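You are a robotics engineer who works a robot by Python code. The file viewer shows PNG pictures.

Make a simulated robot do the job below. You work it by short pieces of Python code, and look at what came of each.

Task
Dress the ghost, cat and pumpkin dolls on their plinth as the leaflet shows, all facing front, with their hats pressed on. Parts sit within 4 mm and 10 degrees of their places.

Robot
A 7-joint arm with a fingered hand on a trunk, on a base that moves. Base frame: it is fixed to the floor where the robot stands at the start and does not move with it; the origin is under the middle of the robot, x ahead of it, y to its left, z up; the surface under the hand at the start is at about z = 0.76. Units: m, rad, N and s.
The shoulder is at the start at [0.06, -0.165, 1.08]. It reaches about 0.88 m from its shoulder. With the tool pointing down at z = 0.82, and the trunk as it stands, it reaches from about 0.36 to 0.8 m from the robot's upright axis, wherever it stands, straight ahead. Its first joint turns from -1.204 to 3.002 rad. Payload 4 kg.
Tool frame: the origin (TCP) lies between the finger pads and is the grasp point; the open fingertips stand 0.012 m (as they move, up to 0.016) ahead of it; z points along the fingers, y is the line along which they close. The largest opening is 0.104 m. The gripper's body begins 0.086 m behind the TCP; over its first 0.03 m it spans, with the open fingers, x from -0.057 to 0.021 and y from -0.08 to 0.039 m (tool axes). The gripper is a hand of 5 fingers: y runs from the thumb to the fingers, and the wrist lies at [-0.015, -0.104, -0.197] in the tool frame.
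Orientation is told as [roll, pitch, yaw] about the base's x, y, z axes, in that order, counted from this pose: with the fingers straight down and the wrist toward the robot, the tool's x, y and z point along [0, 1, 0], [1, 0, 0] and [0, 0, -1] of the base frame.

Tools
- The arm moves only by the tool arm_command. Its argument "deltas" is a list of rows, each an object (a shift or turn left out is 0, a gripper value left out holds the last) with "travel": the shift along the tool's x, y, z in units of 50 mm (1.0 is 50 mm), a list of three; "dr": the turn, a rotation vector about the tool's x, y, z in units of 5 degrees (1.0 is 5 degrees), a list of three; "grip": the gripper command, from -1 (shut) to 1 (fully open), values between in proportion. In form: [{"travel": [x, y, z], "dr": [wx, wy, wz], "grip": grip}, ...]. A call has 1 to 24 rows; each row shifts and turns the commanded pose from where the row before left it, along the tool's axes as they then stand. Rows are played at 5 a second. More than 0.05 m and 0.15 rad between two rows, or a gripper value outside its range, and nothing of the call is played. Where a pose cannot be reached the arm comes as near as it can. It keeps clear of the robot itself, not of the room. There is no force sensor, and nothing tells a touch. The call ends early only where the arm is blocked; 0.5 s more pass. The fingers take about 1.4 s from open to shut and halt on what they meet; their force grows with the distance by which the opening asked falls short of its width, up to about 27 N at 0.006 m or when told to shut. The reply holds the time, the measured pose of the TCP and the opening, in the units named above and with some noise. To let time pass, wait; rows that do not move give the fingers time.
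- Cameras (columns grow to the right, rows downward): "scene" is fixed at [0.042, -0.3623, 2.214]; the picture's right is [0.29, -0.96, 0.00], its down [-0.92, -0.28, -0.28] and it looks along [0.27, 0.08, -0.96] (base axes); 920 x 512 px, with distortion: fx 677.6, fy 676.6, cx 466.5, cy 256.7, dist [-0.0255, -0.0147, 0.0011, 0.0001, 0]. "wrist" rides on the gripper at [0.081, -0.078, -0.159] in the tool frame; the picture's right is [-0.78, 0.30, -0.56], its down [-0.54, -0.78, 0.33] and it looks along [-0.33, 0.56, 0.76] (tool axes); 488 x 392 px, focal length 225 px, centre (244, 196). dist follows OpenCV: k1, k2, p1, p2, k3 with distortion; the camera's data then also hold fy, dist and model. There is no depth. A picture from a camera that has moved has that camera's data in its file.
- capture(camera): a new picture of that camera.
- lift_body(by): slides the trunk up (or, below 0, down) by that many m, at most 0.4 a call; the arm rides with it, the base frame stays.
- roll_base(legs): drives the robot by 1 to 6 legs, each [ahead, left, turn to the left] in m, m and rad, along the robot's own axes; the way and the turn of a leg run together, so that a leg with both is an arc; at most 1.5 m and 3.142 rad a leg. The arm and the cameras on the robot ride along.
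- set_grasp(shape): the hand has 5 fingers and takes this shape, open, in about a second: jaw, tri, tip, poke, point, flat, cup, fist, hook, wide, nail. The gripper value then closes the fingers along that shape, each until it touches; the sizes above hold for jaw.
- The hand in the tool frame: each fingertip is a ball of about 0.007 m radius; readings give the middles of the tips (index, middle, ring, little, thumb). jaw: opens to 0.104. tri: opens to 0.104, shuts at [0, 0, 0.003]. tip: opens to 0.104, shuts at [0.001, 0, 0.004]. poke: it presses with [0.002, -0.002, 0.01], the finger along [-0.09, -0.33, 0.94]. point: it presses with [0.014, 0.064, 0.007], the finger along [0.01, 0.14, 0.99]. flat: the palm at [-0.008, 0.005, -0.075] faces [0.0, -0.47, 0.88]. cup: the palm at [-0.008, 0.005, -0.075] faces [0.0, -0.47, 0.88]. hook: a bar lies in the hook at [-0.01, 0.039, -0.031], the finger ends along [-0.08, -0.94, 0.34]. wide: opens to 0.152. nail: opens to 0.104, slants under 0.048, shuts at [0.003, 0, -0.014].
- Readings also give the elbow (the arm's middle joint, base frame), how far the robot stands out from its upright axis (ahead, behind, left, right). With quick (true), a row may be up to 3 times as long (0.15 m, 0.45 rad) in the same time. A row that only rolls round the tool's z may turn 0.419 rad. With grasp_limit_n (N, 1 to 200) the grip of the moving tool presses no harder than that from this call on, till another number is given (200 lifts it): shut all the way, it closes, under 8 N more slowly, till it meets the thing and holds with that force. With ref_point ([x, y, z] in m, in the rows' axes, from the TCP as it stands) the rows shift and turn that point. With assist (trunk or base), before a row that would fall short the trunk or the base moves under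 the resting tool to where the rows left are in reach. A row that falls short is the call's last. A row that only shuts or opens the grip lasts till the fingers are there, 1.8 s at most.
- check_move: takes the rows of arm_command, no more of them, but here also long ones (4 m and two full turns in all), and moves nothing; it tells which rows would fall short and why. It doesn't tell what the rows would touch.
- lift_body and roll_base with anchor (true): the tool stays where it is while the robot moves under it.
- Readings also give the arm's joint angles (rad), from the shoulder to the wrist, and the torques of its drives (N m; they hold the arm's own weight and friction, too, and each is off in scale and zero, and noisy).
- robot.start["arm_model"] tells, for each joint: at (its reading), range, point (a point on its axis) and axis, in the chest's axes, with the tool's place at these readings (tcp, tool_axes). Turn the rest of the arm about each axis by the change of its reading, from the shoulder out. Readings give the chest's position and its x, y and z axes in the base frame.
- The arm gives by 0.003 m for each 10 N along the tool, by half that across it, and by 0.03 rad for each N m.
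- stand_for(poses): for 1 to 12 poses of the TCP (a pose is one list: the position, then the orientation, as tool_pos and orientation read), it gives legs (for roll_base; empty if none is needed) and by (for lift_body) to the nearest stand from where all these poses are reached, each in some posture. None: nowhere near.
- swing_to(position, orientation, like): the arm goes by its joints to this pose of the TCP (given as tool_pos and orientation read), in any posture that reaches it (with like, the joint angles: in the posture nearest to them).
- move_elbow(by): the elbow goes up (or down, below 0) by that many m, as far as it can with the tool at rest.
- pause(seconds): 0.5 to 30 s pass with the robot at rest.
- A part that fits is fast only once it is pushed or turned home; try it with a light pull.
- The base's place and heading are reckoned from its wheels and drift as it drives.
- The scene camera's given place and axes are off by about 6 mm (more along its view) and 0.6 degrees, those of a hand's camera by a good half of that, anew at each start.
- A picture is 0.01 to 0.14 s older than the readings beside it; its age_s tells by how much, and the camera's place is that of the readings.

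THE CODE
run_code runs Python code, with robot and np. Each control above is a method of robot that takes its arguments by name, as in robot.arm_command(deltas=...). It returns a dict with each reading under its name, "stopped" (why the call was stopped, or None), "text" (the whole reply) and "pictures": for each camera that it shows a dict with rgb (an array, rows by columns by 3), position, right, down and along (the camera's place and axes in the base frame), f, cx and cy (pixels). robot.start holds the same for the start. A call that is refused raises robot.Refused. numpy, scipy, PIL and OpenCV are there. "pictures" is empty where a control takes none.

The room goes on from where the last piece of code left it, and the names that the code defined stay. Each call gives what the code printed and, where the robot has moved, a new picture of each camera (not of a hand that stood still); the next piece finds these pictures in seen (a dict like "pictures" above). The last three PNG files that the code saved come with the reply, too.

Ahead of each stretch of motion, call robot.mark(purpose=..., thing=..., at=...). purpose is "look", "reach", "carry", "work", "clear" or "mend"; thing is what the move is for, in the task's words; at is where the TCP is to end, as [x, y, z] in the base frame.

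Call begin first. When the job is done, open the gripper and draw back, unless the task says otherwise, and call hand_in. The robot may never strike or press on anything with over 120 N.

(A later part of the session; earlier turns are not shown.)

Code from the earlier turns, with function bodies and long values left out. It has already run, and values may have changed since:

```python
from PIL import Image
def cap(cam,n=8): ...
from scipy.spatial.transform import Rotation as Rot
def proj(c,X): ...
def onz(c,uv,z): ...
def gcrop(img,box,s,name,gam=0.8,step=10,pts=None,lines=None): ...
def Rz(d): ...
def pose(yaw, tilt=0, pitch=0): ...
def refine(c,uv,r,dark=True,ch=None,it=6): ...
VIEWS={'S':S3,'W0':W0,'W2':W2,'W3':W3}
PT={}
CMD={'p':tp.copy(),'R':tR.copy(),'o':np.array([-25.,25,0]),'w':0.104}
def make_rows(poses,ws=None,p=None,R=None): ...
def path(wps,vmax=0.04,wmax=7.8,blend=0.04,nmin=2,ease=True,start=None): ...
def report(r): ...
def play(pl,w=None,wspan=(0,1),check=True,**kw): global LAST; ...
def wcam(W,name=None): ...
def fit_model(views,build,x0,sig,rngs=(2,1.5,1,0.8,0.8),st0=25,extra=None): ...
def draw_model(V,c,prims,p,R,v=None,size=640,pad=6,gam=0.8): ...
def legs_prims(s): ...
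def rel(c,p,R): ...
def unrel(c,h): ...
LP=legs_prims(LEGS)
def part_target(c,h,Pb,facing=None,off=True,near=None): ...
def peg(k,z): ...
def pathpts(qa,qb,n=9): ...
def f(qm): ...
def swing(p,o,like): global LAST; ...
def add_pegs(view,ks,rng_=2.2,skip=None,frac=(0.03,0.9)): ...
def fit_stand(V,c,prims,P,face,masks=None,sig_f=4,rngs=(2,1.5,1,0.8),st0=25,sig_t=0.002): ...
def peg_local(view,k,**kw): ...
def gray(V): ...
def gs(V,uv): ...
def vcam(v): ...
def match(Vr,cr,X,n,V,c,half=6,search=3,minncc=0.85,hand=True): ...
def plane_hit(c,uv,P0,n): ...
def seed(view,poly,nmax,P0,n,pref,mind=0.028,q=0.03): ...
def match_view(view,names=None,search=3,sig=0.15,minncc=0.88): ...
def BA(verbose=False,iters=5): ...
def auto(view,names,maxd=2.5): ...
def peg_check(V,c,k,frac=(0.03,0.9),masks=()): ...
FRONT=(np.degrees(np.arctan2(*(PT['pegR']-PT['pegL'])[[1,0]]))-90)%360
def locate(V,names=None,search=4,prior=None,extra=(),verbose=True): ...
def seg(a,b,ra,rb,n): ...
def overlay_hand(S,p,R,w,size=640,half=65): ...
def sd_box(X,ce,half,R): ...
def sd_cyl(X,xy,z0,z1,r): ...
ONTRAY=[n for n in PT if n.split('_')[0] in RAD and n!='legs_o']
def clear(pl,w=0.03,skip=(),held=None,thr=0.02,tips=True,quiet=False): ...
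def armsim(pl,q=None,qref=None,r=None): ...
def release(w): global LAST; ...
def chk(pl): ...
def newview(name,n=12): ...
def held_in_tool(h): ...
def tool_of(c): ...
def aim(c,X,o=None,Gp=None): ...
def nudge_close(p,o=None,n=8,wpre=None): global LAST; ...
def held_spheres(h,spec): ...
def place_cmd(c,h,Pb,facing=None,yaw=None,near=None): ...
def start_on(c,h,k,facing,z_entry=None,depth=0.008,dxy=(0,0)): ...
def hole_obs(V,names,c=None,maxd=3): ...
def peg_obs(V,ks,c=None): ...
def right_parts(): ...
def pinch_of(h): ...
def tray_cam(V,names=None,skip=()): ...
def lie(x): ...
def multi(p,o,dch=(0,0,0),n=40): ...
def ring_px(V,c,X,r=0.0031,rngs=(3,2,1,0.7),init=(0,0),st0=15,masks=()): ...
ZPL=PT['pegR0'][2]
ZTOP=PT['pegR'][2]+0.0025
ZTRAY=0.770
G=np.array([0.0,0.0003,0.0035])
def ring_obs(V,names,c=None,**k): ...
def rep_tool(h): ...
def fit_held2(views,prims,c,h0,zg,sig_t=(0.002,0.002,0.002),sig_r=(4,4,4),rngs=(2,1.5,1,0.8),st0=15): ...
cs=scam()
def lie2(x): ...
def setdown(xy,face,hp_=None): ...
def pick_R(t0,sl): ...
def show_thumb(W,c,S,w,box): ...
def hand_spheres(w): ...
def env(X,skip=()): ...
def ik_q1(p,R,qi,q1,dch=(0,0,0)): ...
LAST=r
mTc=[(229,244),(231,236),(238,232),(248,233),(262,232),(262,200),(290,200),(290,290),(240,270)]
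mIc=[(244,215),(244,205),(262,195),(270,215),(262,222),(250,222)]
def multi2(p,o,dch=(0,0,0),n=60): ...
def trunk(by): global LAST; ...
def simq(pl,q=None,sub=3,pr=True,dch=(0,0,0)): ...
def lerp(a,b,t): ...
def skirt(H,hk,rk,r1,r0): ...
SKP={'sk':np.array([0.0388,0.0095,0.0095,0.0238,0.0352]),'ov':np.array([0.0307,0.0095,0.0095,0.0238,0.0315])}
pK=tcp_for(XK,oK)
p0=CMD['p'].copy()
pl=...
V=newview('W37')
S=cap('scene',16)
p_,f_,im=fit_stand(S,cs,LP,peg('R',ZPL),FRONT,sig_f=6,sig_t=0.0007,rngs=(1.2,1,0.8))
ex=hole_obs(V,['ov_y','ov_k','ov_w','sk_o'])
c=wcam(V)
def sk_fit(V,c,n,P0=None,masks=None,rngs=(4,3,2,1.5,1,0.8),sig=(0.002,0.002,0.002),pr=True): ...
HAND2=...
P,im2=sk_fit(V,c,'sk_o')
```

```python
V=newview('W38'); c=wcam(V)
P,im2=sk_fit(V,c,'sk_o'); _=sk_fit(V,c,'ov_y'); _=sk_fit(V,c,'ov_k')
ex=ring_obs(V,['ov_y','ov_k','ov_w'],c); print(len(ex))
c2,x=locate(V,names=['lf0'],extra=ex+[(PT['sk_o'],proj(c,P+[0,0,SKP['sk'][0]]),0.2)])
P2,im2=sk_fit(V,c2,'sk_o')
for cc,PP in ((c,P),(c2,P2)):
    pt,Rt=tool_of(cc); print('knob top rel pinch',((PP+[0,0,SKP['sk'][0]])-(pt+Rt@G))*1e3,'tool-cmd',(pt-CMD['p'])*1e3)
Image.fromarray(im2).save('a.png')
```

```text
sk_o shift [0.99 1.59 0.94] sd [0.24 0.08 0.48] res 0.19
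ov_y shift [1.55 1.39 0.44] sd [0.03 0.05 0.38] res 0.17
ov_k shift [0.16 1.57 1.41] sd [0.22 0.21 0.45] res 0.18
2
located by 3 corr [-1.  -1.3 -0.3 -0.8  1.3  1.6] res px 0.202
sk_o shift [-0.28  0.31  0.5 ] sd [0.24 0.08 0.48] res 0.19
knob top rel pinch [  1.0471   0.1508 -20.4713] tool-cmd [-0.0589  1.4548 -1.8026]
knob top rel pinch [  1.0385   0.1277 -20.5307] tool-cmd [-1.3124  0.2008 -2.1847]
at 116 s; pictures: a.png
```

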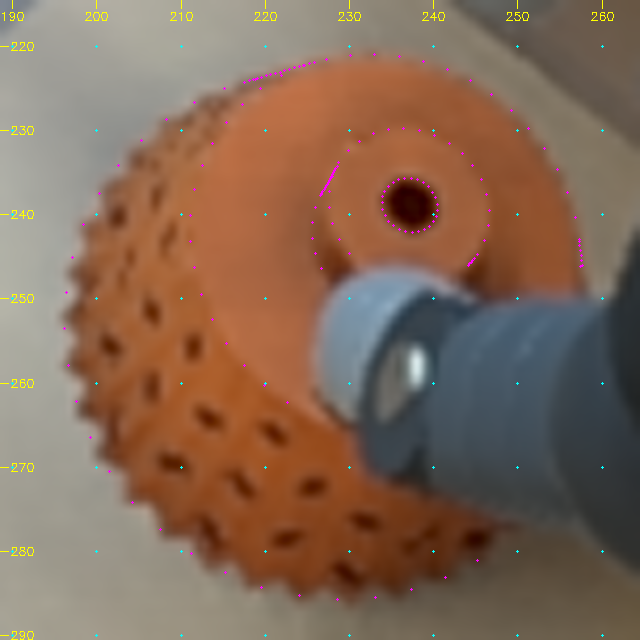

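```python
G2=np.array([0,0.0008,0.0035])
pa,oa=aim(c2,P2+[0,0,SKP['sk'][0]-0.002],Gp=G2); print((pa-CMD['p'])*1e3)
r=play([(pa+[0,0,z],oa) for z in (0.014,0.006,0.002,0)])
```

```text
[  0.5716  -0.0496 -22.553 ]
t 117.4 stopped None pos [0.597  0.1972 0.8098] err mm [ 0.7 -0.6 -2.9] rot err mrad [-5.  3. -3.] w 0.031 
  q [1.031, -0.202, -1.52, 0.813, 0.712, -0.62, 1.025] elbow [0.3497, -0.1793, 1.0747] tq [21.03, -3.49, 4.78, 4.97, -0.27, 0.97, 0.0] tips [0.0002, 0.0224, 0.0034] [0.0002, -0.0239, 0.0026] trunk [-0.737, 0.173]
at 117 s; pictures: scene, wrist
```

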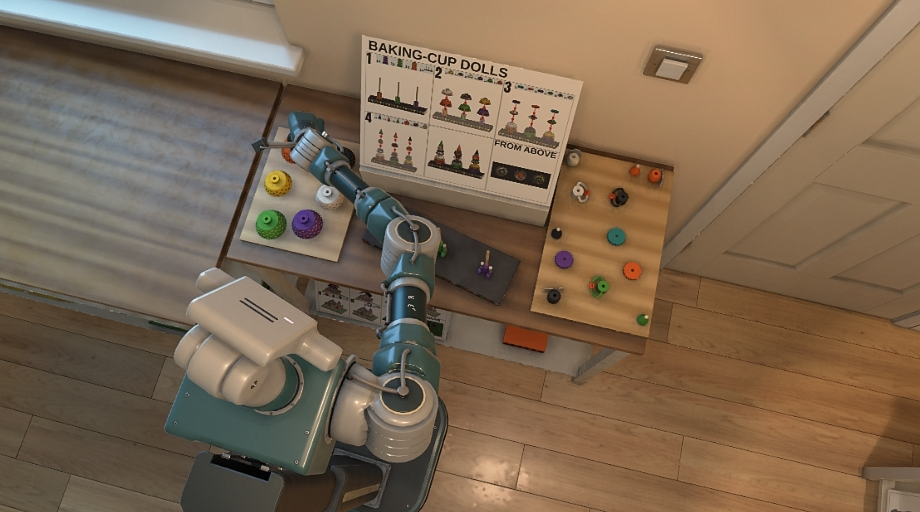

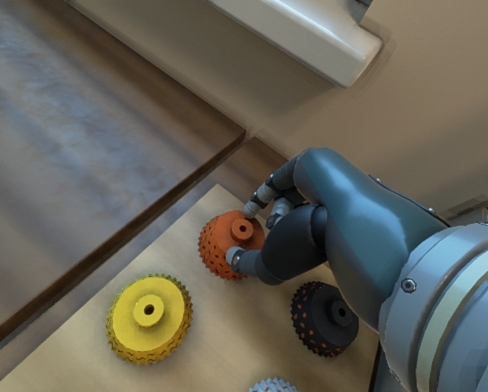

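```python
V=newview('W39'); c=wcam(V)
P,im2=sk_fit(V,c,'sk_o')
pt,Rt=tool_of(c); d=((P+[0,0,SKP['sk'][0]])-(pt+Rt@G2)); print('knob top rel pinch',d*1e3,'along/across pinch',d@Rz(CMD['o'][0])*1e3,'tool-cmd',(pt-CMD['p'])*1e3)
Image.fromarray(im2).save('a.png')
```

```text
sk_o shift [0.77 1.66 0.32] sd [0.25 0.07 0.45] res 0.21
knob top rel pinch [0.4911 1.3663 2.1668] along/across pinch [0.9671 1.0828 2.1668] tool-cmd [-0.749   0.1825 -2.5282]
at 117 s; pictures: a.png
```

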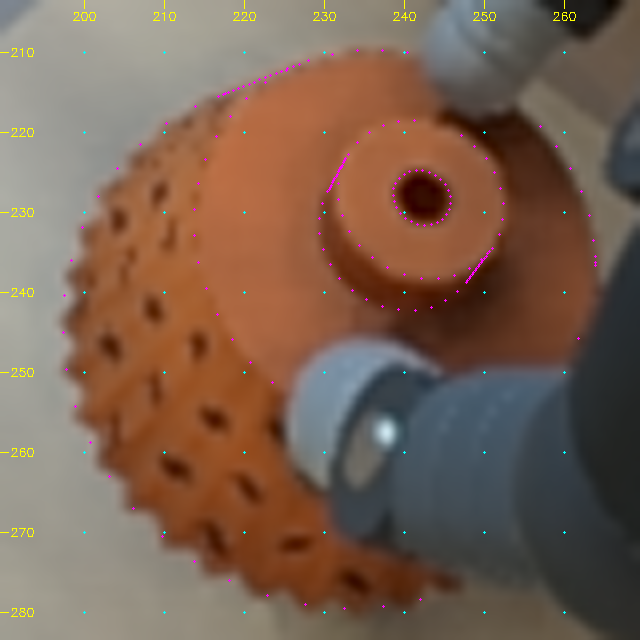

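```python
def grip(d=(0,0,0),n=8,wpre=None,wait=2):
    global LAST
    pn=CMD['p']+np.array(d,float); rows=[]
    if np.linalg.norm(d)>0 or wpre: rows=make_rows([(pn,CMD['R'])],[wpre])
    rows+=[{'grip':-1}]+[{}]*wait
    r=robot.arm_command(deltas=rows,grasp_limit_n=n); LAST=r; CMD.update(p=pn,w=0.0); report(r); return r
r=grip([0.0004,0.0012,0],8,wpre=0.027)
robot.mark(purpose='carry',thing='orange skirt',at=[float(a) for a in peg('L',0.84)])
if 0.012<r['width']<0.019: r=play([(CMD['p']+[0,0,z],CMD['o']) for z in (0.004,0.012,0.02)])
```

```text
t 118.6 stopped None pos [0.5972 0.1977 0.8093] err mm [ 0.5 -1.3 -3.4] rot err mrad [-6.  4. -3.] w 0.028 
  q [1.031, -0.206, -1.52, 0.805, 0.717, -0.616, 1.018] elbow [0.3499, -0.179, 1.0749] tq [21.66, -4.0, 4.38, 4.11, -0.3, 0.83, -0.05] tips [-0.0005, 0.0179, 0.0026] [-0.0005, -0.0212, 0.0019] trunk [-0.737, 0.173]
at 119 s; pictures: scene, wrist
```

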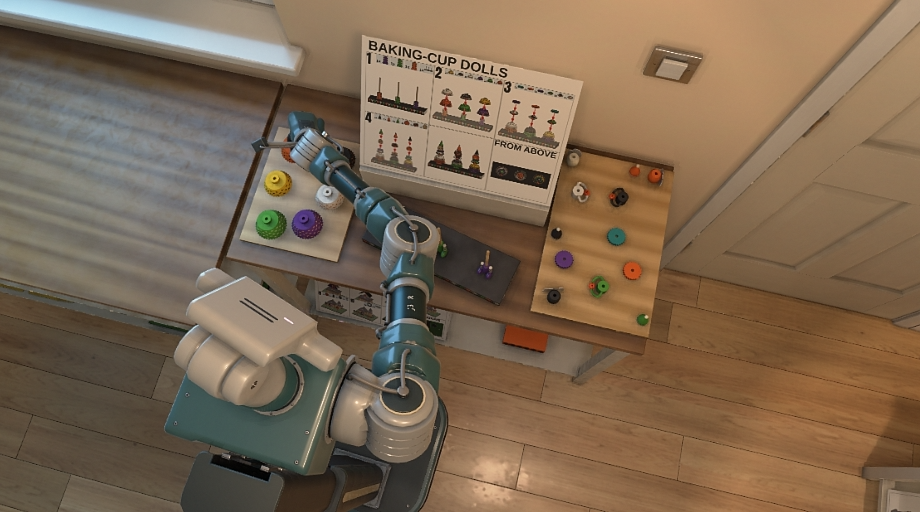

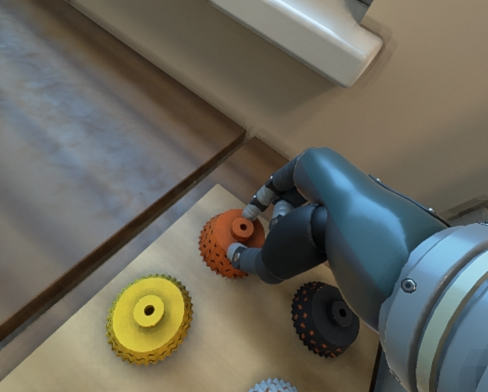

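```python
V=newview('W40'); c=wcam(V)
a=gcrop(VIEWS['W39']['rgbf'],(200,195,290,285),8,None); b=gcrop(V['rgbf'],(200,195,290,285),8,None); b2=gcrop(seen['wrist']['rgb'],(200,195,290,285),8,None)
Image.fromarray(np.hstack([a,b])).save('a.png'); print(r['text'])
```

```text
clock: 118.6
tool_pos: [0.5972, 0.1977, 0.8093]
orientation: [0.345, -0.043, 0.363]
width: 0.028
shape: tip
fingertips: [[-0.0005, 0.0179, 0.0026], [-0.008, -0.003, -0.0546], [-0.0247, -0.0064, -0.0622], [-0.0376, -0.0075, -0.068], [-0.0005, -0.0212, 0.0019]]
joint angles: [1.031, -0.206, -1.52, 0.805, 0.717, -0.616, 1.018]
joint torques: [21.66, -4.0, 4.38, 4.11, -0.3, 0.83, -0.05]
elbow: [0.3499, -0.179, 1.0749]
joints allow a turn about the tool's z of: [0.524, -0.175]
trunk travel left (down, up): [-0.737, 0.173]
robot x, y, heading: [0.0057, -0.0994, -0.003]
stands out: [0.642, 0.24, 0.318, 0.24]
chest position: [0.0135, -0.1003, 1.2424]
chest axes: [[1.0, -0.002, -0.0027], [0.002, 1.0, 0.0001], [0.0027, -0.0001, 1.0]]
at 119 s; pictures: a.png
```

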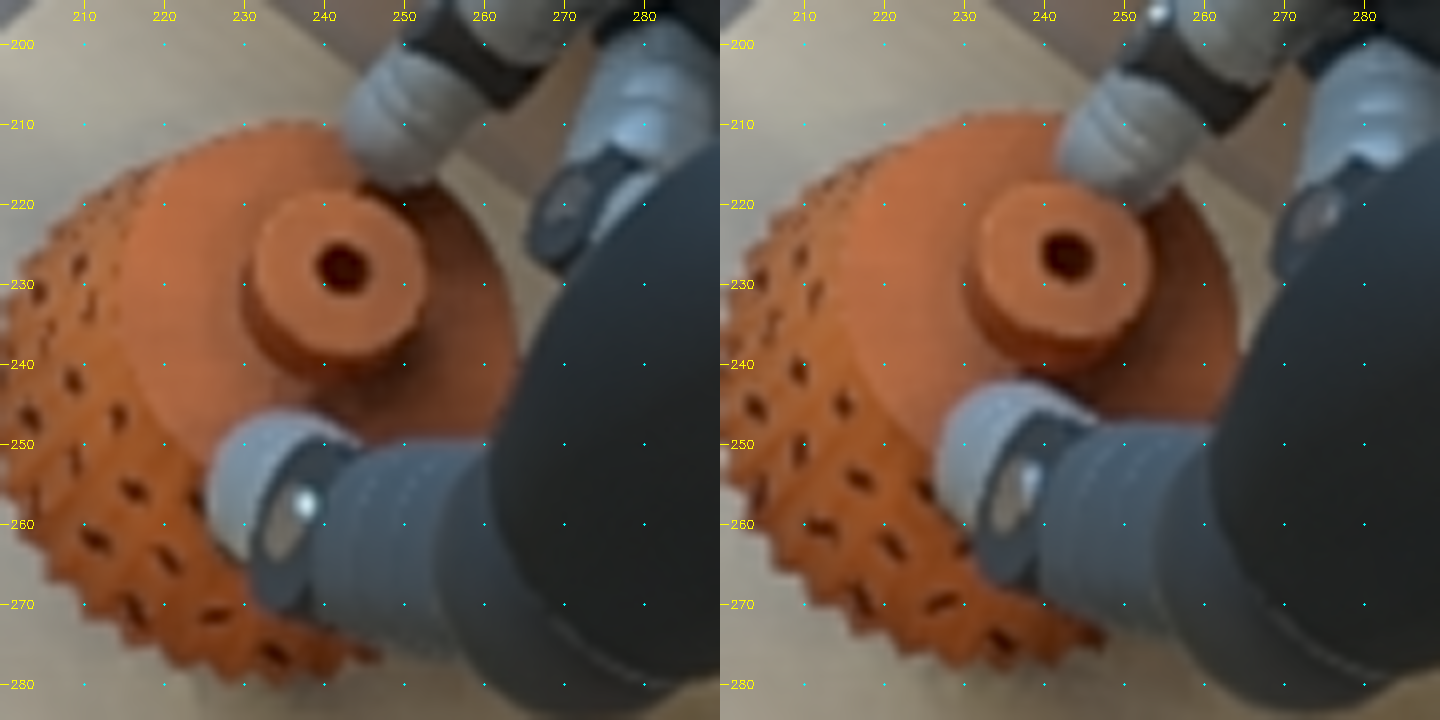

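```python
robot.mark(purpose='reach',thing='orange skirt',at=[float(a) for a in CMD['p']])
r=grip([0.0,0.0,0.0013],8)
```

```text
t 119.9 stopped None pos [0.5979 0.198  0.8113] err mm [ 1.2 -1.  -2.7] rot err mrad [-6.  4. -3.] w 0.0232 
  q [1.033, -0.202, -1.518, 0.813, 0.717, -0.621, 1.019] elbow [0.3513, -0.1796, 1.0754] tq [21.58, -3.6, 4.44, 4.05, -0.19, 0.8, -0.1] tips [-0.0003, 0.0175, 0.0039] [0.0, -0.0205, 0.0033] trunk [-0.737, 0.173]
at 120 s; pictures: scene, wrist
```

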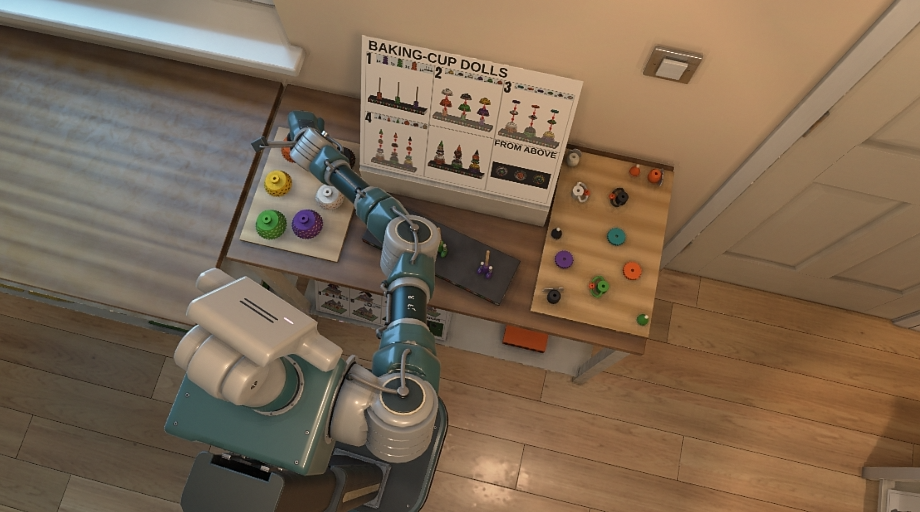

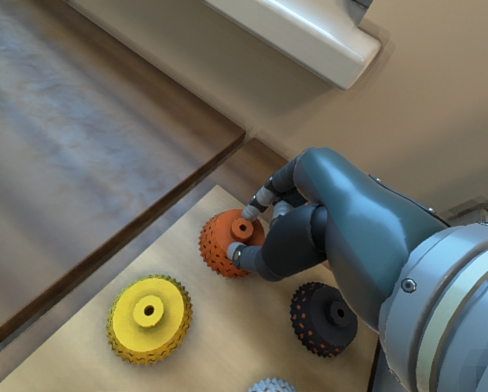

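```python
V=newview('W41'); c=wcam(V)
P,im2=sk_fit(V,c,'sk_o',masks=[HAND2,mTc,mIc])
pt,Rt=tool_of(c); d=((P+[0,0,SKP['sk'][0]])-(pt+Rt@G2)); print('knob top rel pinch',d*1e3,'along/across pinch',d@Rz(CMD['o'][0])*1e3,'tool-cmd',(pt-CMD['p'])*1e3)
a=gcrop(VIEWS['W40']['rgbf'],(200,195,290,285),8,None); b=gcrop(V['rgbf'],(200,195,290,285),8,None)
Image.fromarray(np.hstack([a,b])).save('a.png')
```

```text
sk_o shift [0.53 3.58 1.9 ] sd [0.35 0.12 0.66] res 0.28
knob top rel pinch [1.435  2.2262 2.3352] along/across pinch [2.1644 1.5266 2.3352] tool-cmd [-2.3282  0.0442 -2.4132]
at 120 s; pictures: a.png
```

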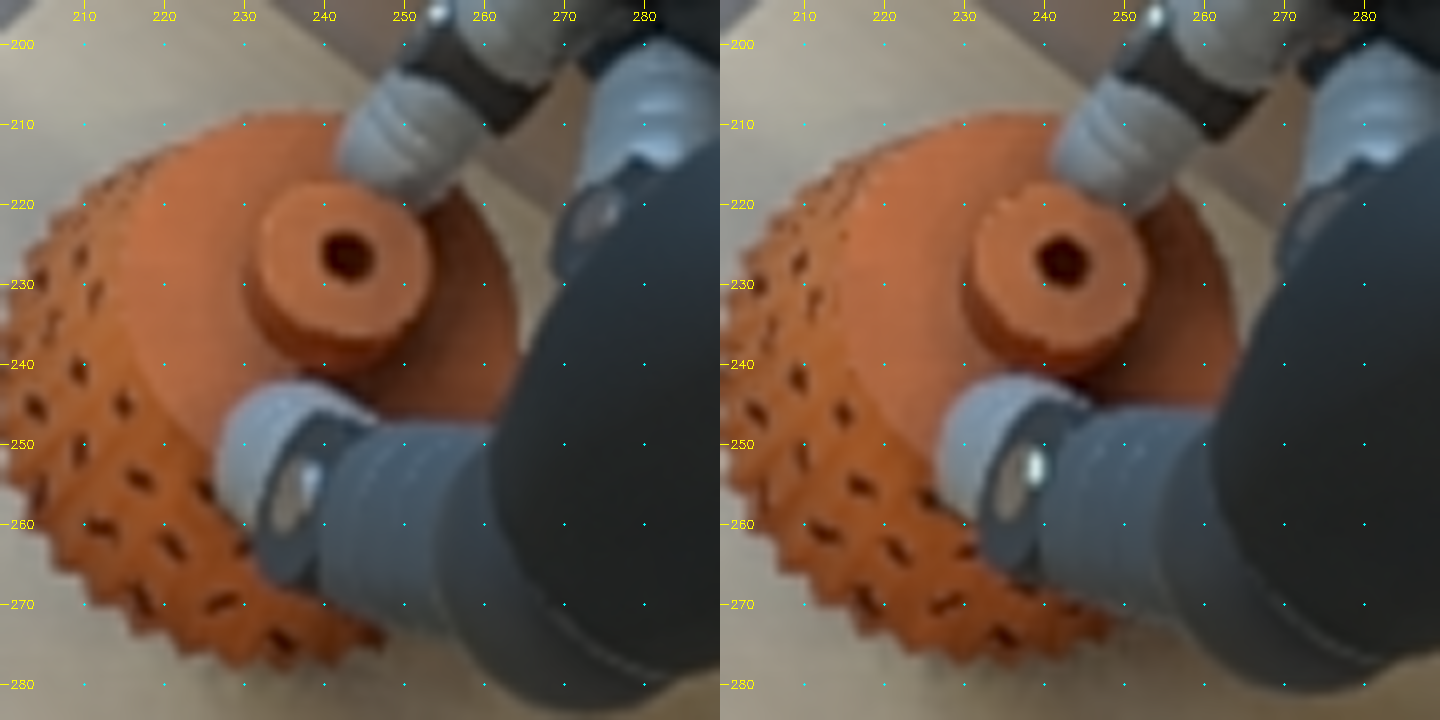

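```python
tipI=np.array([-0.0003,0.0175,0.0039]); o1=CMD['o']+[0,0,3.3]
p1=CMD['p']+CMD['R']@tipI-pose(*o1)@tipI+Rz(CMD['o'][0])@np.array([0.002,0.0012,0.0])
rows=make_rows([(CMD['p']+[0,0,0.0005],pose(*((o1+CMD['o'])/2))),(p1,pose(*o1))],[0.029,0.029])+[{},{'grip':-1},{},{}]
r=robot.arm_command(deltas=rows,grasp_limit_n=8); LAST=r; CMD.update(p=p1,o=o1,R=pose(*o1),w=0.0); report(r)
```

```text
t 122.5 stopped None pos [0.5997 0.2003 0.812 ] err mm [ 1.2 -0.4 -3. ] rot err mrad [-0.  1. -8.] w 0.0196 
  q [1.049, -0.241, -1.501, 0.726, 0.855, -0.63, 0.883] elbow [0.3506, -0.1643, 1.0813] tq [22.16, -4.18, 4.59, 4.97, -0.13, 1.12, 0.0] tips [0.0009, 0.0173, 0.0033] [0.0001, -0.0129, 0.0022] trunk [-0.737, 0.173]
at 123 s; pictures: scene, wrist
```

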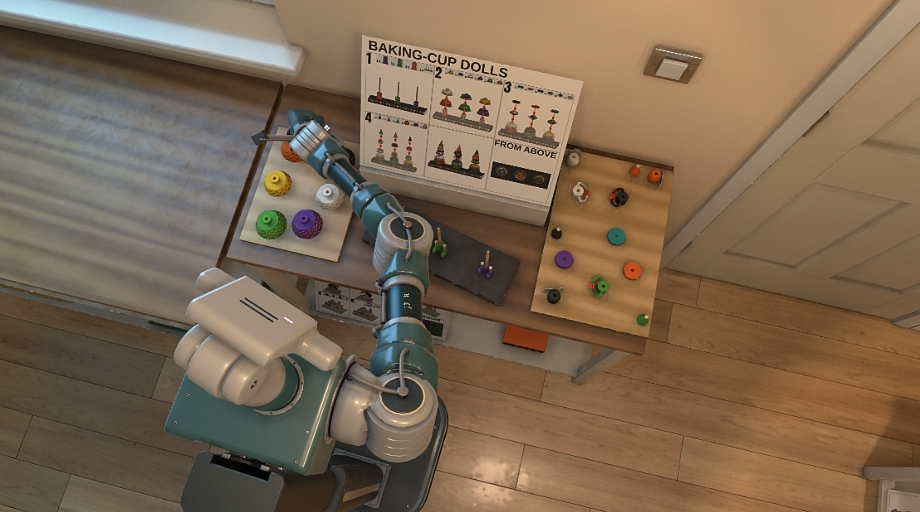

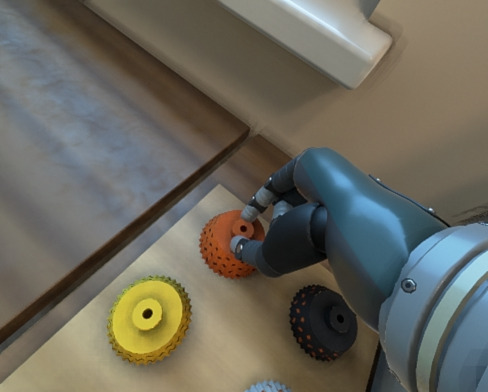

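```python
V=newview('W42'); c=wcam(V)
P,im2=sk_fit(V,c,'sk_o',masks=[HAND2,mTc,mIc])
pt,Rt=tool_of(c); d=((P+[0,0,SKP['sk'][0]])-(pt+Rt@G2)); print('knob top rel pinch',d*1e3,'along/across pinch',d@Rz(CMD['o'][0])*1e3,'tool-cmd',(pt-CMD['p'])*1e3)
b=gcrop(V['rgbf'],(200,195,290,285),7.12,None)
Image.fromarray(np.hstack([im2,b[:640]])).save('a.png')
```

```text
sk_o shift [ 0.45 -0.02  0.49] sd [0.55 0.2  1.25] res 0.16
knob top rel pinch [-3.6007 -2.4692  0.3124] along/across pinch [-4.2635 -0.9406  0.3124] tool-cmd [ 1.0813 -0.4305 -2.7109]
at 123 s; pictures: a.png
```

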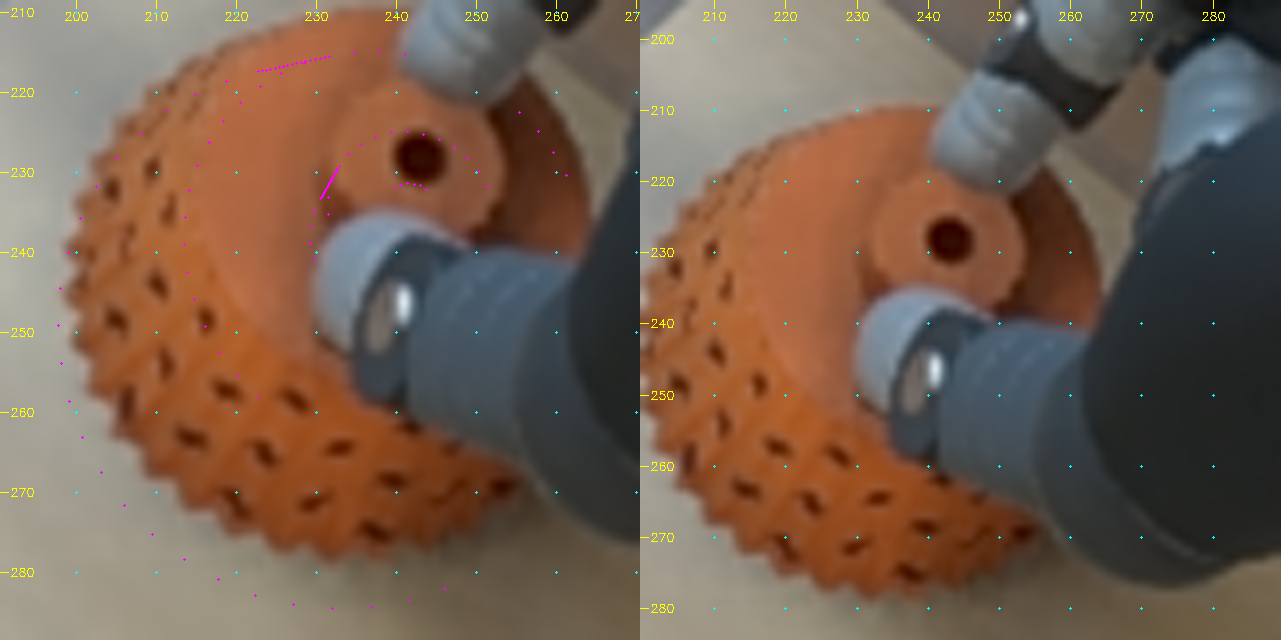

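```python
mTk=[(229,244),(231,237),(238,233.5),(248,236),(262,238),(262,200),(290,200),(290,290),(258,267),(240,263),(232,256)]
mIk=[(239,215),(241,205),(262,195),(270,215),(256,222),(246,223)]
def sk_init(V,c,n,zt,u0):
    u=refine(V,np.array(u0,float),4.0,True); X=onz(c,u,zt); return X-[0,0,SKP[n[:2]][0]]
P0=sk_init(V,c,'sk_o',0.8095,(243,228))
P,im2=sk_fit(V,c,'sk_o',P0=P0,masks=[HAND2,mTk,mIk],rngs=(2,1.5,1,0.8))
pt,Rt=tool_of(c); d=((P+[0,0,SKP['sk'][0]])-(pt+Rt@G2)); print('knob top rel pinch',d*1e3,'along/across pinch',d@Rz(CMD['o'][0])*1e3)
h=rel(c,P,np.eye(3))
robot.mark(purpose='carry',thing='orange skirt',at=[float(a) for a in peg('L',0.84)])
r=play([(CMD['p']+[0,0,z],CMD['o']) for z in (0.004,0.012,0.02)])
Image.fromarray(im2).save('a.png')
```

```text
sk_o shift [-0.48 -0.12  0.88] sd [0.31 0.1  0.62] res 0.16
knob top rel pinch [1.3223 0.8348 1.3961] along/across pinch [1.5388 0.2786 1.3961]
t 123.6 stopped None pos [0.5996 0.1996 0.8323] err mm [ 1.1 -1.1 -2.7] rot err mrad [ 0. -1. -6.] w 0.0196 
  q [1.073, -0.215, -1.487, 0.805, 0.836, -0.684, 0.923] elbow [0.3579, -0.1749, 1.0879] tq [22.26, -4.19, 5.27, 5.12, -0.08, 1.24, -0.01] tips [0.0009, 0.0173, 0.0033] [0.0001, -0.0129, 0.0022] trunk [-0.737, 0.173]
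at 124 s; pictures: scene, wrist, a.png
```

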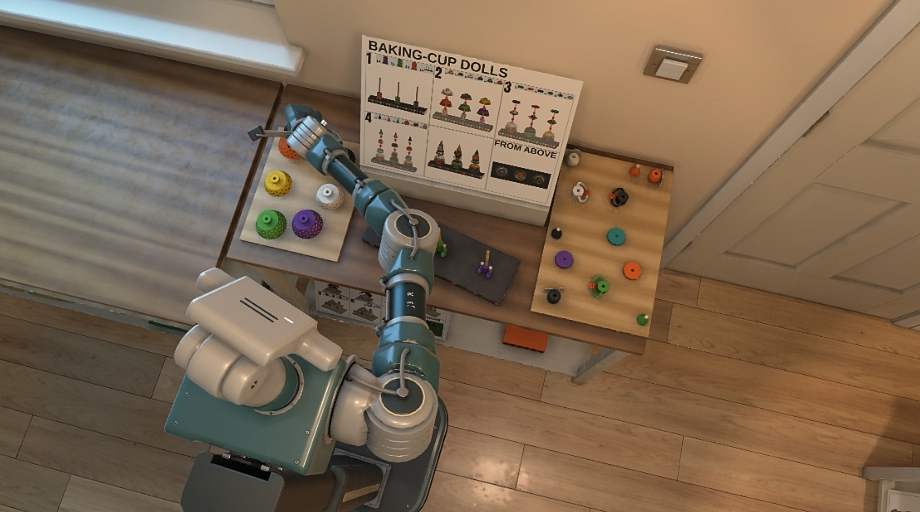

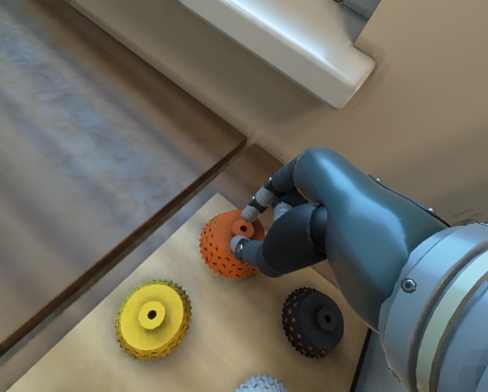

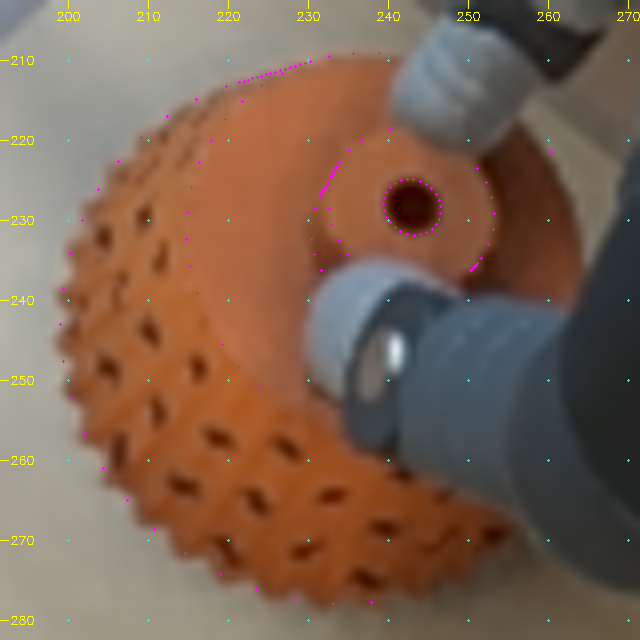

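```python
V=newview('W43'); c=wcam(V); SKM={k:skirt(*SKP[k]) for k in SKP}
h1,im=fit_held2([(V,c,[HAND2,mTk,mIk])],SKM['sk'],c,h,0.037,sig_t=(0.001,0.001,0.001),sig_r=(3,3,0.01)); rep_tool(h1); rep_tool(h); h=h1
Image.fromarray(im).save('a.png')
ONTRAY.remove('sk_o')
def sk_held(h,k): 
    H,hk,rk,r1,r0=SKP[k]; return held_spheres(h,[((rr*np.cos(a),rr*np.sin(a),z),0.004) for a in np.arange(0,6.28,0.523) for rr,z in ((r0-0.003,0.003),(r1-0.003,H-hk-0.003))]+[((0,0,0.004),0.004),((0.016,0,0.004),0.004),((-0.016,0,0.004),0.004),((0,0.016,0.004),0.004),((0,-0.016,0.004),0.004)])
pa,oa=place_cmd(c,h,peg('L',ZTOP+0.008),yaw=-20); print(pa,oa)
p0=CMD['p'].copy()
pl=path([(p0+[-0.015,-0.015,0.07],CMD['o']),((0.50,0.03,pa[2]+0.02),(oa*0.65+CMD['o']*0.35)),(pa+[0,0.01,0.012],oa),(pa,oa)],vmax=0.035,wmax=6,blend=0.05)
chk(pl); clear(pl,0.019,held=sk_held(h,'sk'),thr=0.03); Q=simq(pl[::3]+[pl[-1]]); print(len(pl))
```

```text
held shift mm [ 0.09  0.01 -0.05] rot deg [-0.1   0.51 -0.  ] sd [0.31 0.09 0.6 ] [0.28 0.43 0.01] res 0.18
  axis [0.009 0.001 1.   ] facing -0.1 bottom [0.5989 0.2025 0.7906]
axis point nearest the pinch [0.2 2.1 0.1] at height 37.4 axis in tool [ 0.3396  0.0016 -0.9406] side axis in tool [0.8732 0.3711 0.3159]
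axis point nearest the pinch [0.3 2.  0.1] at height 37.4 axis in tool [ 0.3412 -0.0073 -0.94  ] side axis in tool [0.8738 0.3711 0.3143]
[ 0.4698 -0.0888  0.9753] [-20.      19.855   -0.0951]
13 rows: every row is in reach
clearance mm: [(7, 'pegL', 'held', 12)]
[ 1.09 -0.16 -1.48  0.91  0.82 -0.73  0.96] 0.0
[ 1.14  0.06 -1.42  1.41  0.67 -1.04  1.27] 0.0
[ 1.13  0.26 -1.37  1.83  0.56 -1.38  1.59] 0.0
[ 1.09  0.45 -1.32  2.14  0.5  -1.63  1.81] 0.0
[ 1.02  0.62 -1.32  2.27  0.45 -1.67  1.9 ] 0.0
[ 1.02  0.62 -1.32  2.27  0.45 -1.67  1.9 ] 0.0
13
at 124 s; pictures: scene, wrist, a.png
```

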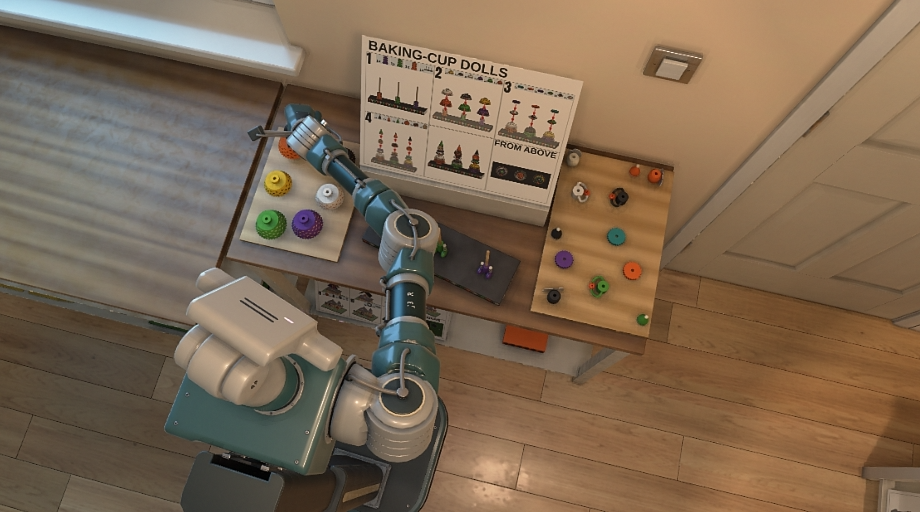

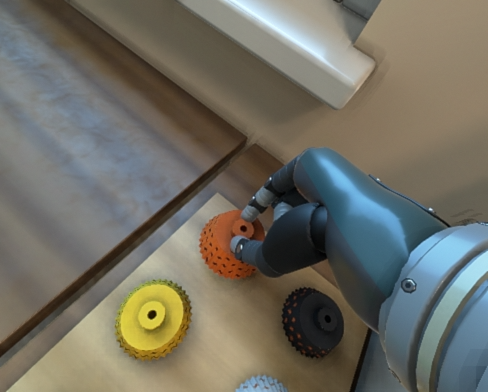

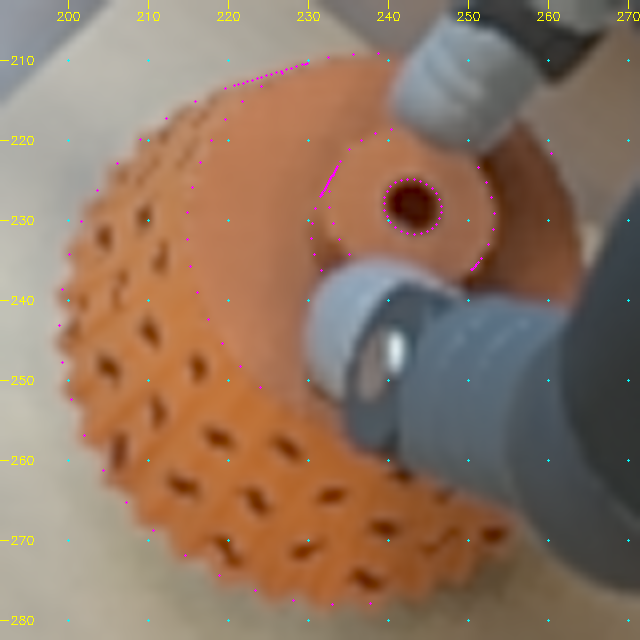

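```python
pa,oa=place_cmd(c,h,peg('L',ZTOP+0.008),yaw=-18); pa=pa+[0.001,0.0005,0]
pl=path([(p0+[-0.015,-0.015,0.07],CMD['o']),((0.50,0.03,pa[2]+0.02),(oa*0.65+CMD['o']*0.35)),(pa+[0,0.0,0.015],oa),(pa-[0,0,0.013],oa)],vmax=0.035,wmax=6,blend=0.05)
print([ (p-pa).round(3) for p,o in pl[-5:]]); clear(pl,0.019,held=sk_held(h,'sk'),thr=0.03)
r=play(pl)
```

```text
[array([0.022, 0.087, 0.018]), array([0.013, 0.054, 0.017]), array([0.005, 0.02 , 0.014]), array([ 0.   ,  0.   , -0.001]), array([ 0.   ,  0.   , -0.013])]
clearance mm: [(-6, 'pegL', 'held', 12)]
t 127.2 stopped None pos [ 0.4717 -0.0871  0.9606] err mm [ 0.9  1.3 -1.7] rot err mrad [-9.  6.  1.] w 0.0179 
  q [1.07, 0.613, -1.41, 2.241, 0.454, -1.609, 1.923] elbow [0.3229, -0.4451, 1.109] tq [16.41, 0.17, 6.32, 4.03, -0.97, 0.22, 0.0] tips [0.0013, 0.0169, 0.0029] [0.0015, -0.0142, 0.0026] trunk [-0.737, 0.173]
at 127 s; pictures: scene, wrist
```

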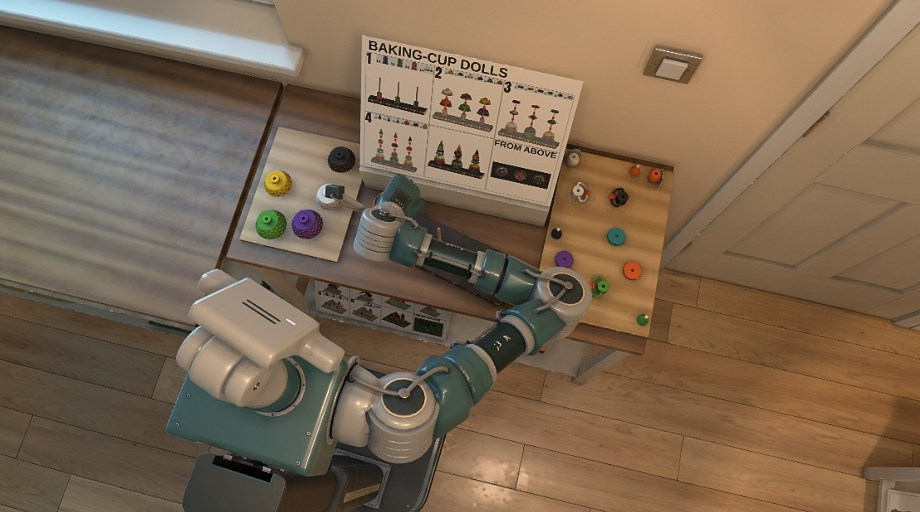

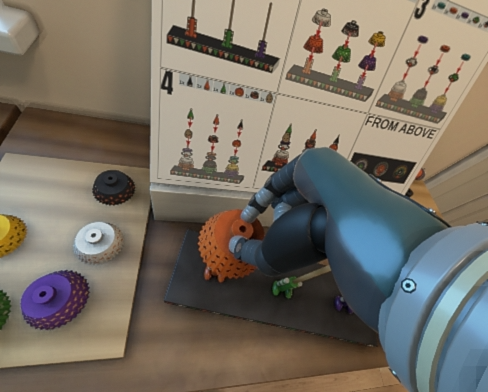

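```python
def at_peg(name,k,prims,h,zg,masks,zhole=0.0,sig_r=(3,3,0.01),extra=(),scene_mask=None):
    V=newview(name); ex=peg_obs(V,[a for a in 'LMR' if a!=k])
    c,x=locate(V,extra=list(ex)+list(extra)); pt,Rt=tool_of(c); print('pegs seen',len(ex),'tool minus cmd',((pt-CMD['p'])*1e3).round(1),(Rot.from_matrix(Rt@CMD['R'].T).as_rotvec()*1e3).round(0))
    h1,im=fit_held2([(V,c,masks)],prims,c,h,zg,sig_t=(0.001,0.001,0.001),sig_r=sig_r); rep_tool(h1)
    p_,R_=unrel(c,h1); print('hole entry minus peg top',((p_+R_[:,2]*zhole-peg(k,ZTOP))*1e3).round(2))
    return V,c,h1,im
V,c,h,im=at_peg('W44','L',SKM['sk'],h,0.037,[HAND2,mTk,mIk],zhole=0.0275)
peg_check(V,c,'L',frac=(0.2,0.65)); S=cap('scene',12)
b=draw_model(S,cs,SKM['sk'],*unrel(c,h),pad=10)
Image.fromarray(np.hstack([im,b])).save('a.png')
```

```text
located by 29 corr [ 0.  -0.4  0.7 -1.9 -1.  -0. ] res px 0.027
pegs seen 0 tool minus cmd [-1.1  1.4 -1.8] [-9.  7.  1.]
held shift mm [-0.52  1.19  0.64] rot deg [-0.56 -2.08 -0.  ] sd [0.33 0.19 0.73] [0.46 0.29 0.01] res 0.3
  axis [-0.0295  0.0182  0.9994] facing -39.8 bottom [ 0.473  -0.0859  0.9205]
axis point nearest the pinch [1.2 1.3 0.4] at height 36.8 axis in tool [ 0.3375 -0.036  -0.9406] side axis in tool [0.8784 0.3712 0.301 ]
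hole entry minus peg top [-0.38  2.9  21.35]
peg L seen offset along [-0.55 -0.83 -0.  ] mm: nan nan n 0
at 127 s; pictures: a.png
```

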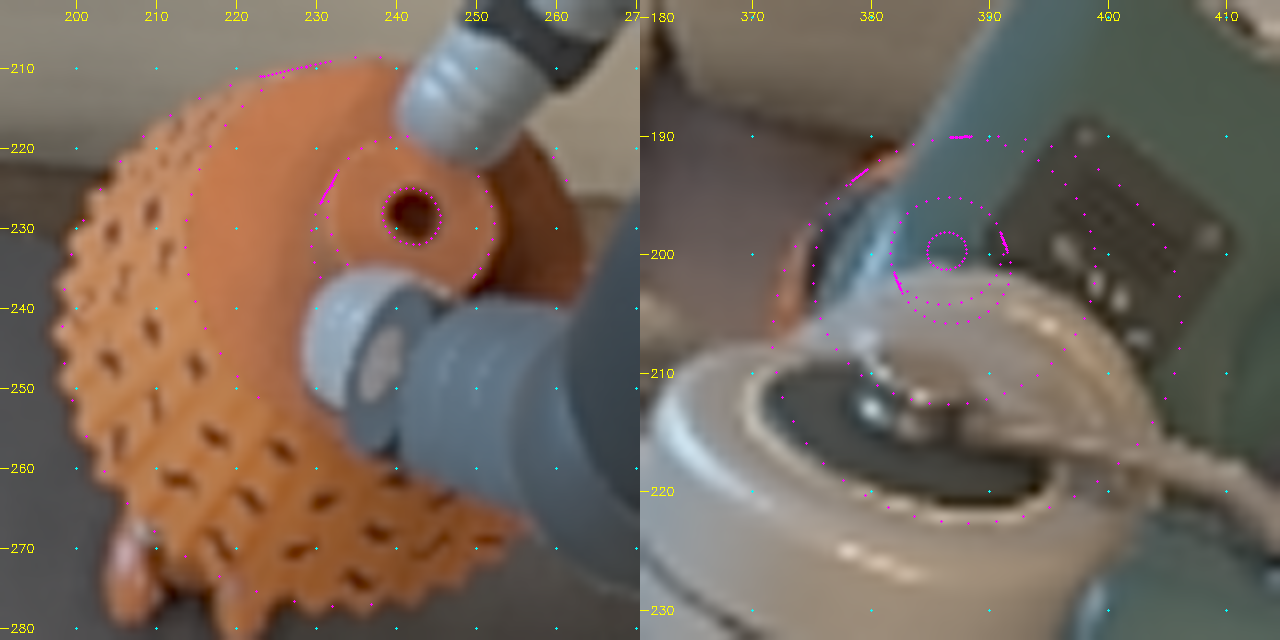

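```python
def start_on2(c,h,k,facing,zhole,depth=0.006,dxy=(0,0)):
    pa,oa=part_target(c,h,peg(k,ZTOP-zhole)+[dxy[0],dxy[1],0],facing); print('move',((pa-CMD['p'])*1e3).round(1),(oa-CMD['o']).round(1))
    h0=CMD['p'][2]-pa[2]
    zs=[z_ for z_ in (0.020,0.012) if z_<h0-0.004]+[min(h0,0.006),min(h0,0.003),0.0]+list(np.linspace(0,-depth,int(np.ceil(depth/0.004))+1)[1:])
    return play([(pa+[0,0,z_],oa) for z_ in zs])
r=start_on2(c,h,'L',None,0.0275)
```

```text
move [  0.8  -3.2 -21.4] [-0.7  0.5  2.1]
t 128.7 stopped None pos [ 0.4713 -0.0899  0.9339] err mm [-0.3  1.7 -1. ] rot err mrad [-5.  0. -5.] w 0.0186 
  q [1.016, 0.635, -1.421, 2.206, 0.421, -1.538, 1.927] elbow [0.3133, -0.4514, 1.0934] tq [16.2, 1.33, 6.25, 3.92, -1.06, 0.11, 0.0] tips [0.0013, 0.0169, 0.0029] [0.0015, -0.0142, 0.0026] trunk [-0.737, 0.173]
at 129 s; pictures: scene, wrist
```

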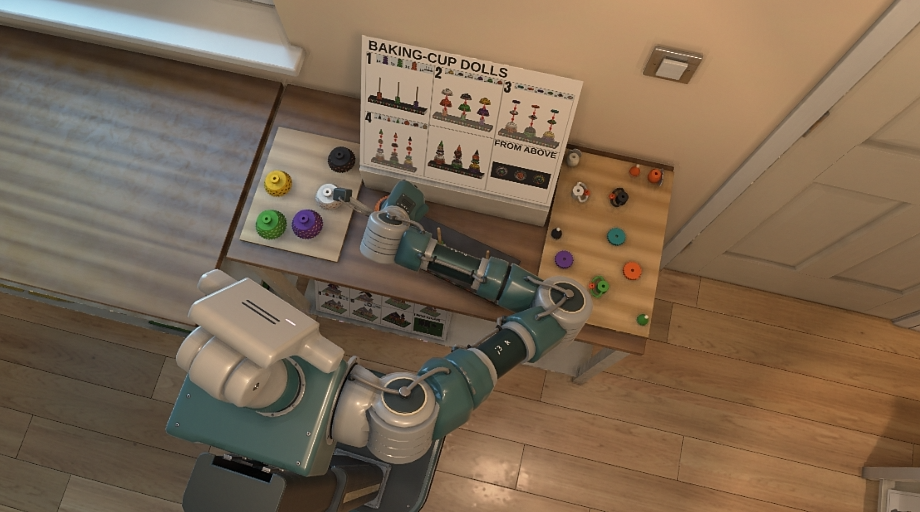

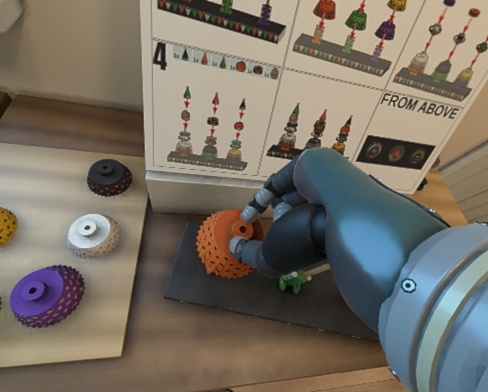

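```python
V,c,h,im=at_peg('W45','L',SKM['sk'],h,0.037,[HAND2,mTk,mIk],zhole=0.0275)
b=gcrop(V['rgbf'],(225,210,261,246),640/36,None,gam=0.55)
Image.fromarray(np.hstack([im,b[:640]])).save('a.png')
```

```text
located by 29 corr [-0.8 -2.   0.3 -1.1  1.6  0.5] res px 0.036
pegs seen 0 tool minus cmd [-1.2  0.8 -1.1] [-6.  3. -7.]
held shift mm [-0.44  0.07  0.3 ] rot deg [ 3.32 -0.42 -0.  ] sd [0.24 0.14 0.57] [0.37 0.26 0.01] res 0.27
  axis [-0.0116 -0.0607  0.9981] facing -40.2 bottom [ 0.4726 -0.0866  0.8941]
axis point nearest the pinch [1.1 0.8 0.3] at height 36.6 axis in tool [ 0.2833 -0.0247 -0.9587] side axis in tool [0.8935 0.3699 0.2545]
hole entry minus peg top [-0.31 -0.01 -5.01]
at 129 s; pictures: a.png
```

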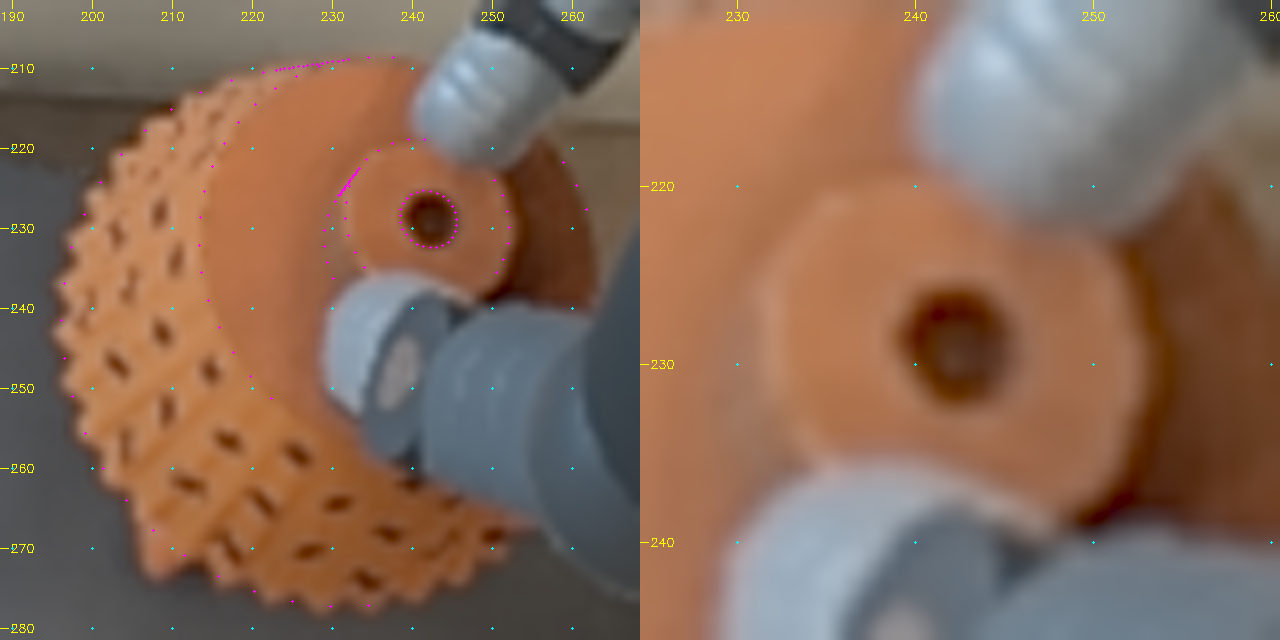

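```python
pb=CMD['p']+[0.0002,0.0005,-0.0925]
pl=path([(CMD['p']+[0.0002,0.0005,-0.008],CMD['o']),(pb,CMD['o'])],vmax=0.016,blend=0.003); clear(pl,0.028,skip=('dollL',),thr=0.02)
r=play(pl)
```

```text
clearance mm: [(10, 'pegL', 'ttip', 1), (14, 'pegM', 'palm', 7)]
t 130.8 stopped None pos [ 0.4717 -0.091   0.8431] err mm [-0.1  0.1  0.7] rot err mrad [-3. -0. -7.] w 0.0193 
  q [0.885, 0.623, -1.534, 2.049, 0.218, -1.36, 1.981] elbow [0.2934, -0.45, 1.0627] tq [12.94, 1.48, 4.3, 3.93, -0.09, -0.23, -0.15] tips [0.0013, 0.0169, 0.0029] [0.0015, -0.0142, 0.0026] trunk [-0.737, 0.173]
at 131 s; pictures: scene, wrist
```

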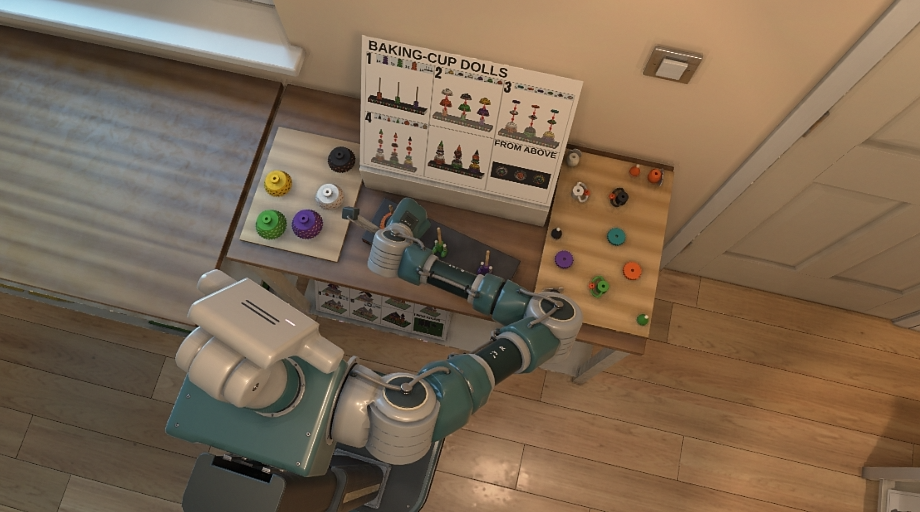

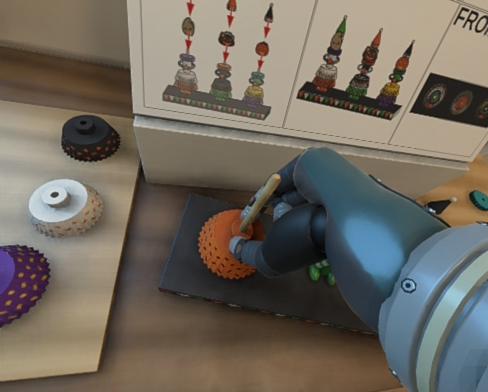

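```python
V,c,h,im=at_peg('W46','L',SKM['sk'],h,0.037,[HAND2,mTk,mIk,[(238,222),(250,222),(275,232),(275,245),(238,234)]],zhole=0.0275)
print('legs top',ZPL+0.0448-ZTOP)
Image.fromarray(im).save('a.png')
```

```text
located by 12 corr [-0.7  0.5  0.7 -0.5 -0.5 -2. ] res px 0.088
pegs seen 0 tool minus cmd [-1.2  0.5  1.1] [-4. -1. -7.]
held shift mm [-0.4   0.59  1.33] rot deg [-3.8   0.51 -0.  ] sd [0.41 0.19 0.93] [0.41 0.35 0.01] res 0.13
  axis [-0.0066  0.0043  1.    ] facing -40.3 bottom [ 0.4723 -0.0882  0.8051]
axis point nearest the pinch [1.5 0.3 0.5] at height 35.2 axis in tool [ 0.3454 -0.0373 -0.9377] side axis in tool [0.876  0.3712 0.3079]
hole entry minus peg top [ -0.52   0.17 -94.01]
legs top -0.09817539953671184
at 131 s; pictures: a.png
```

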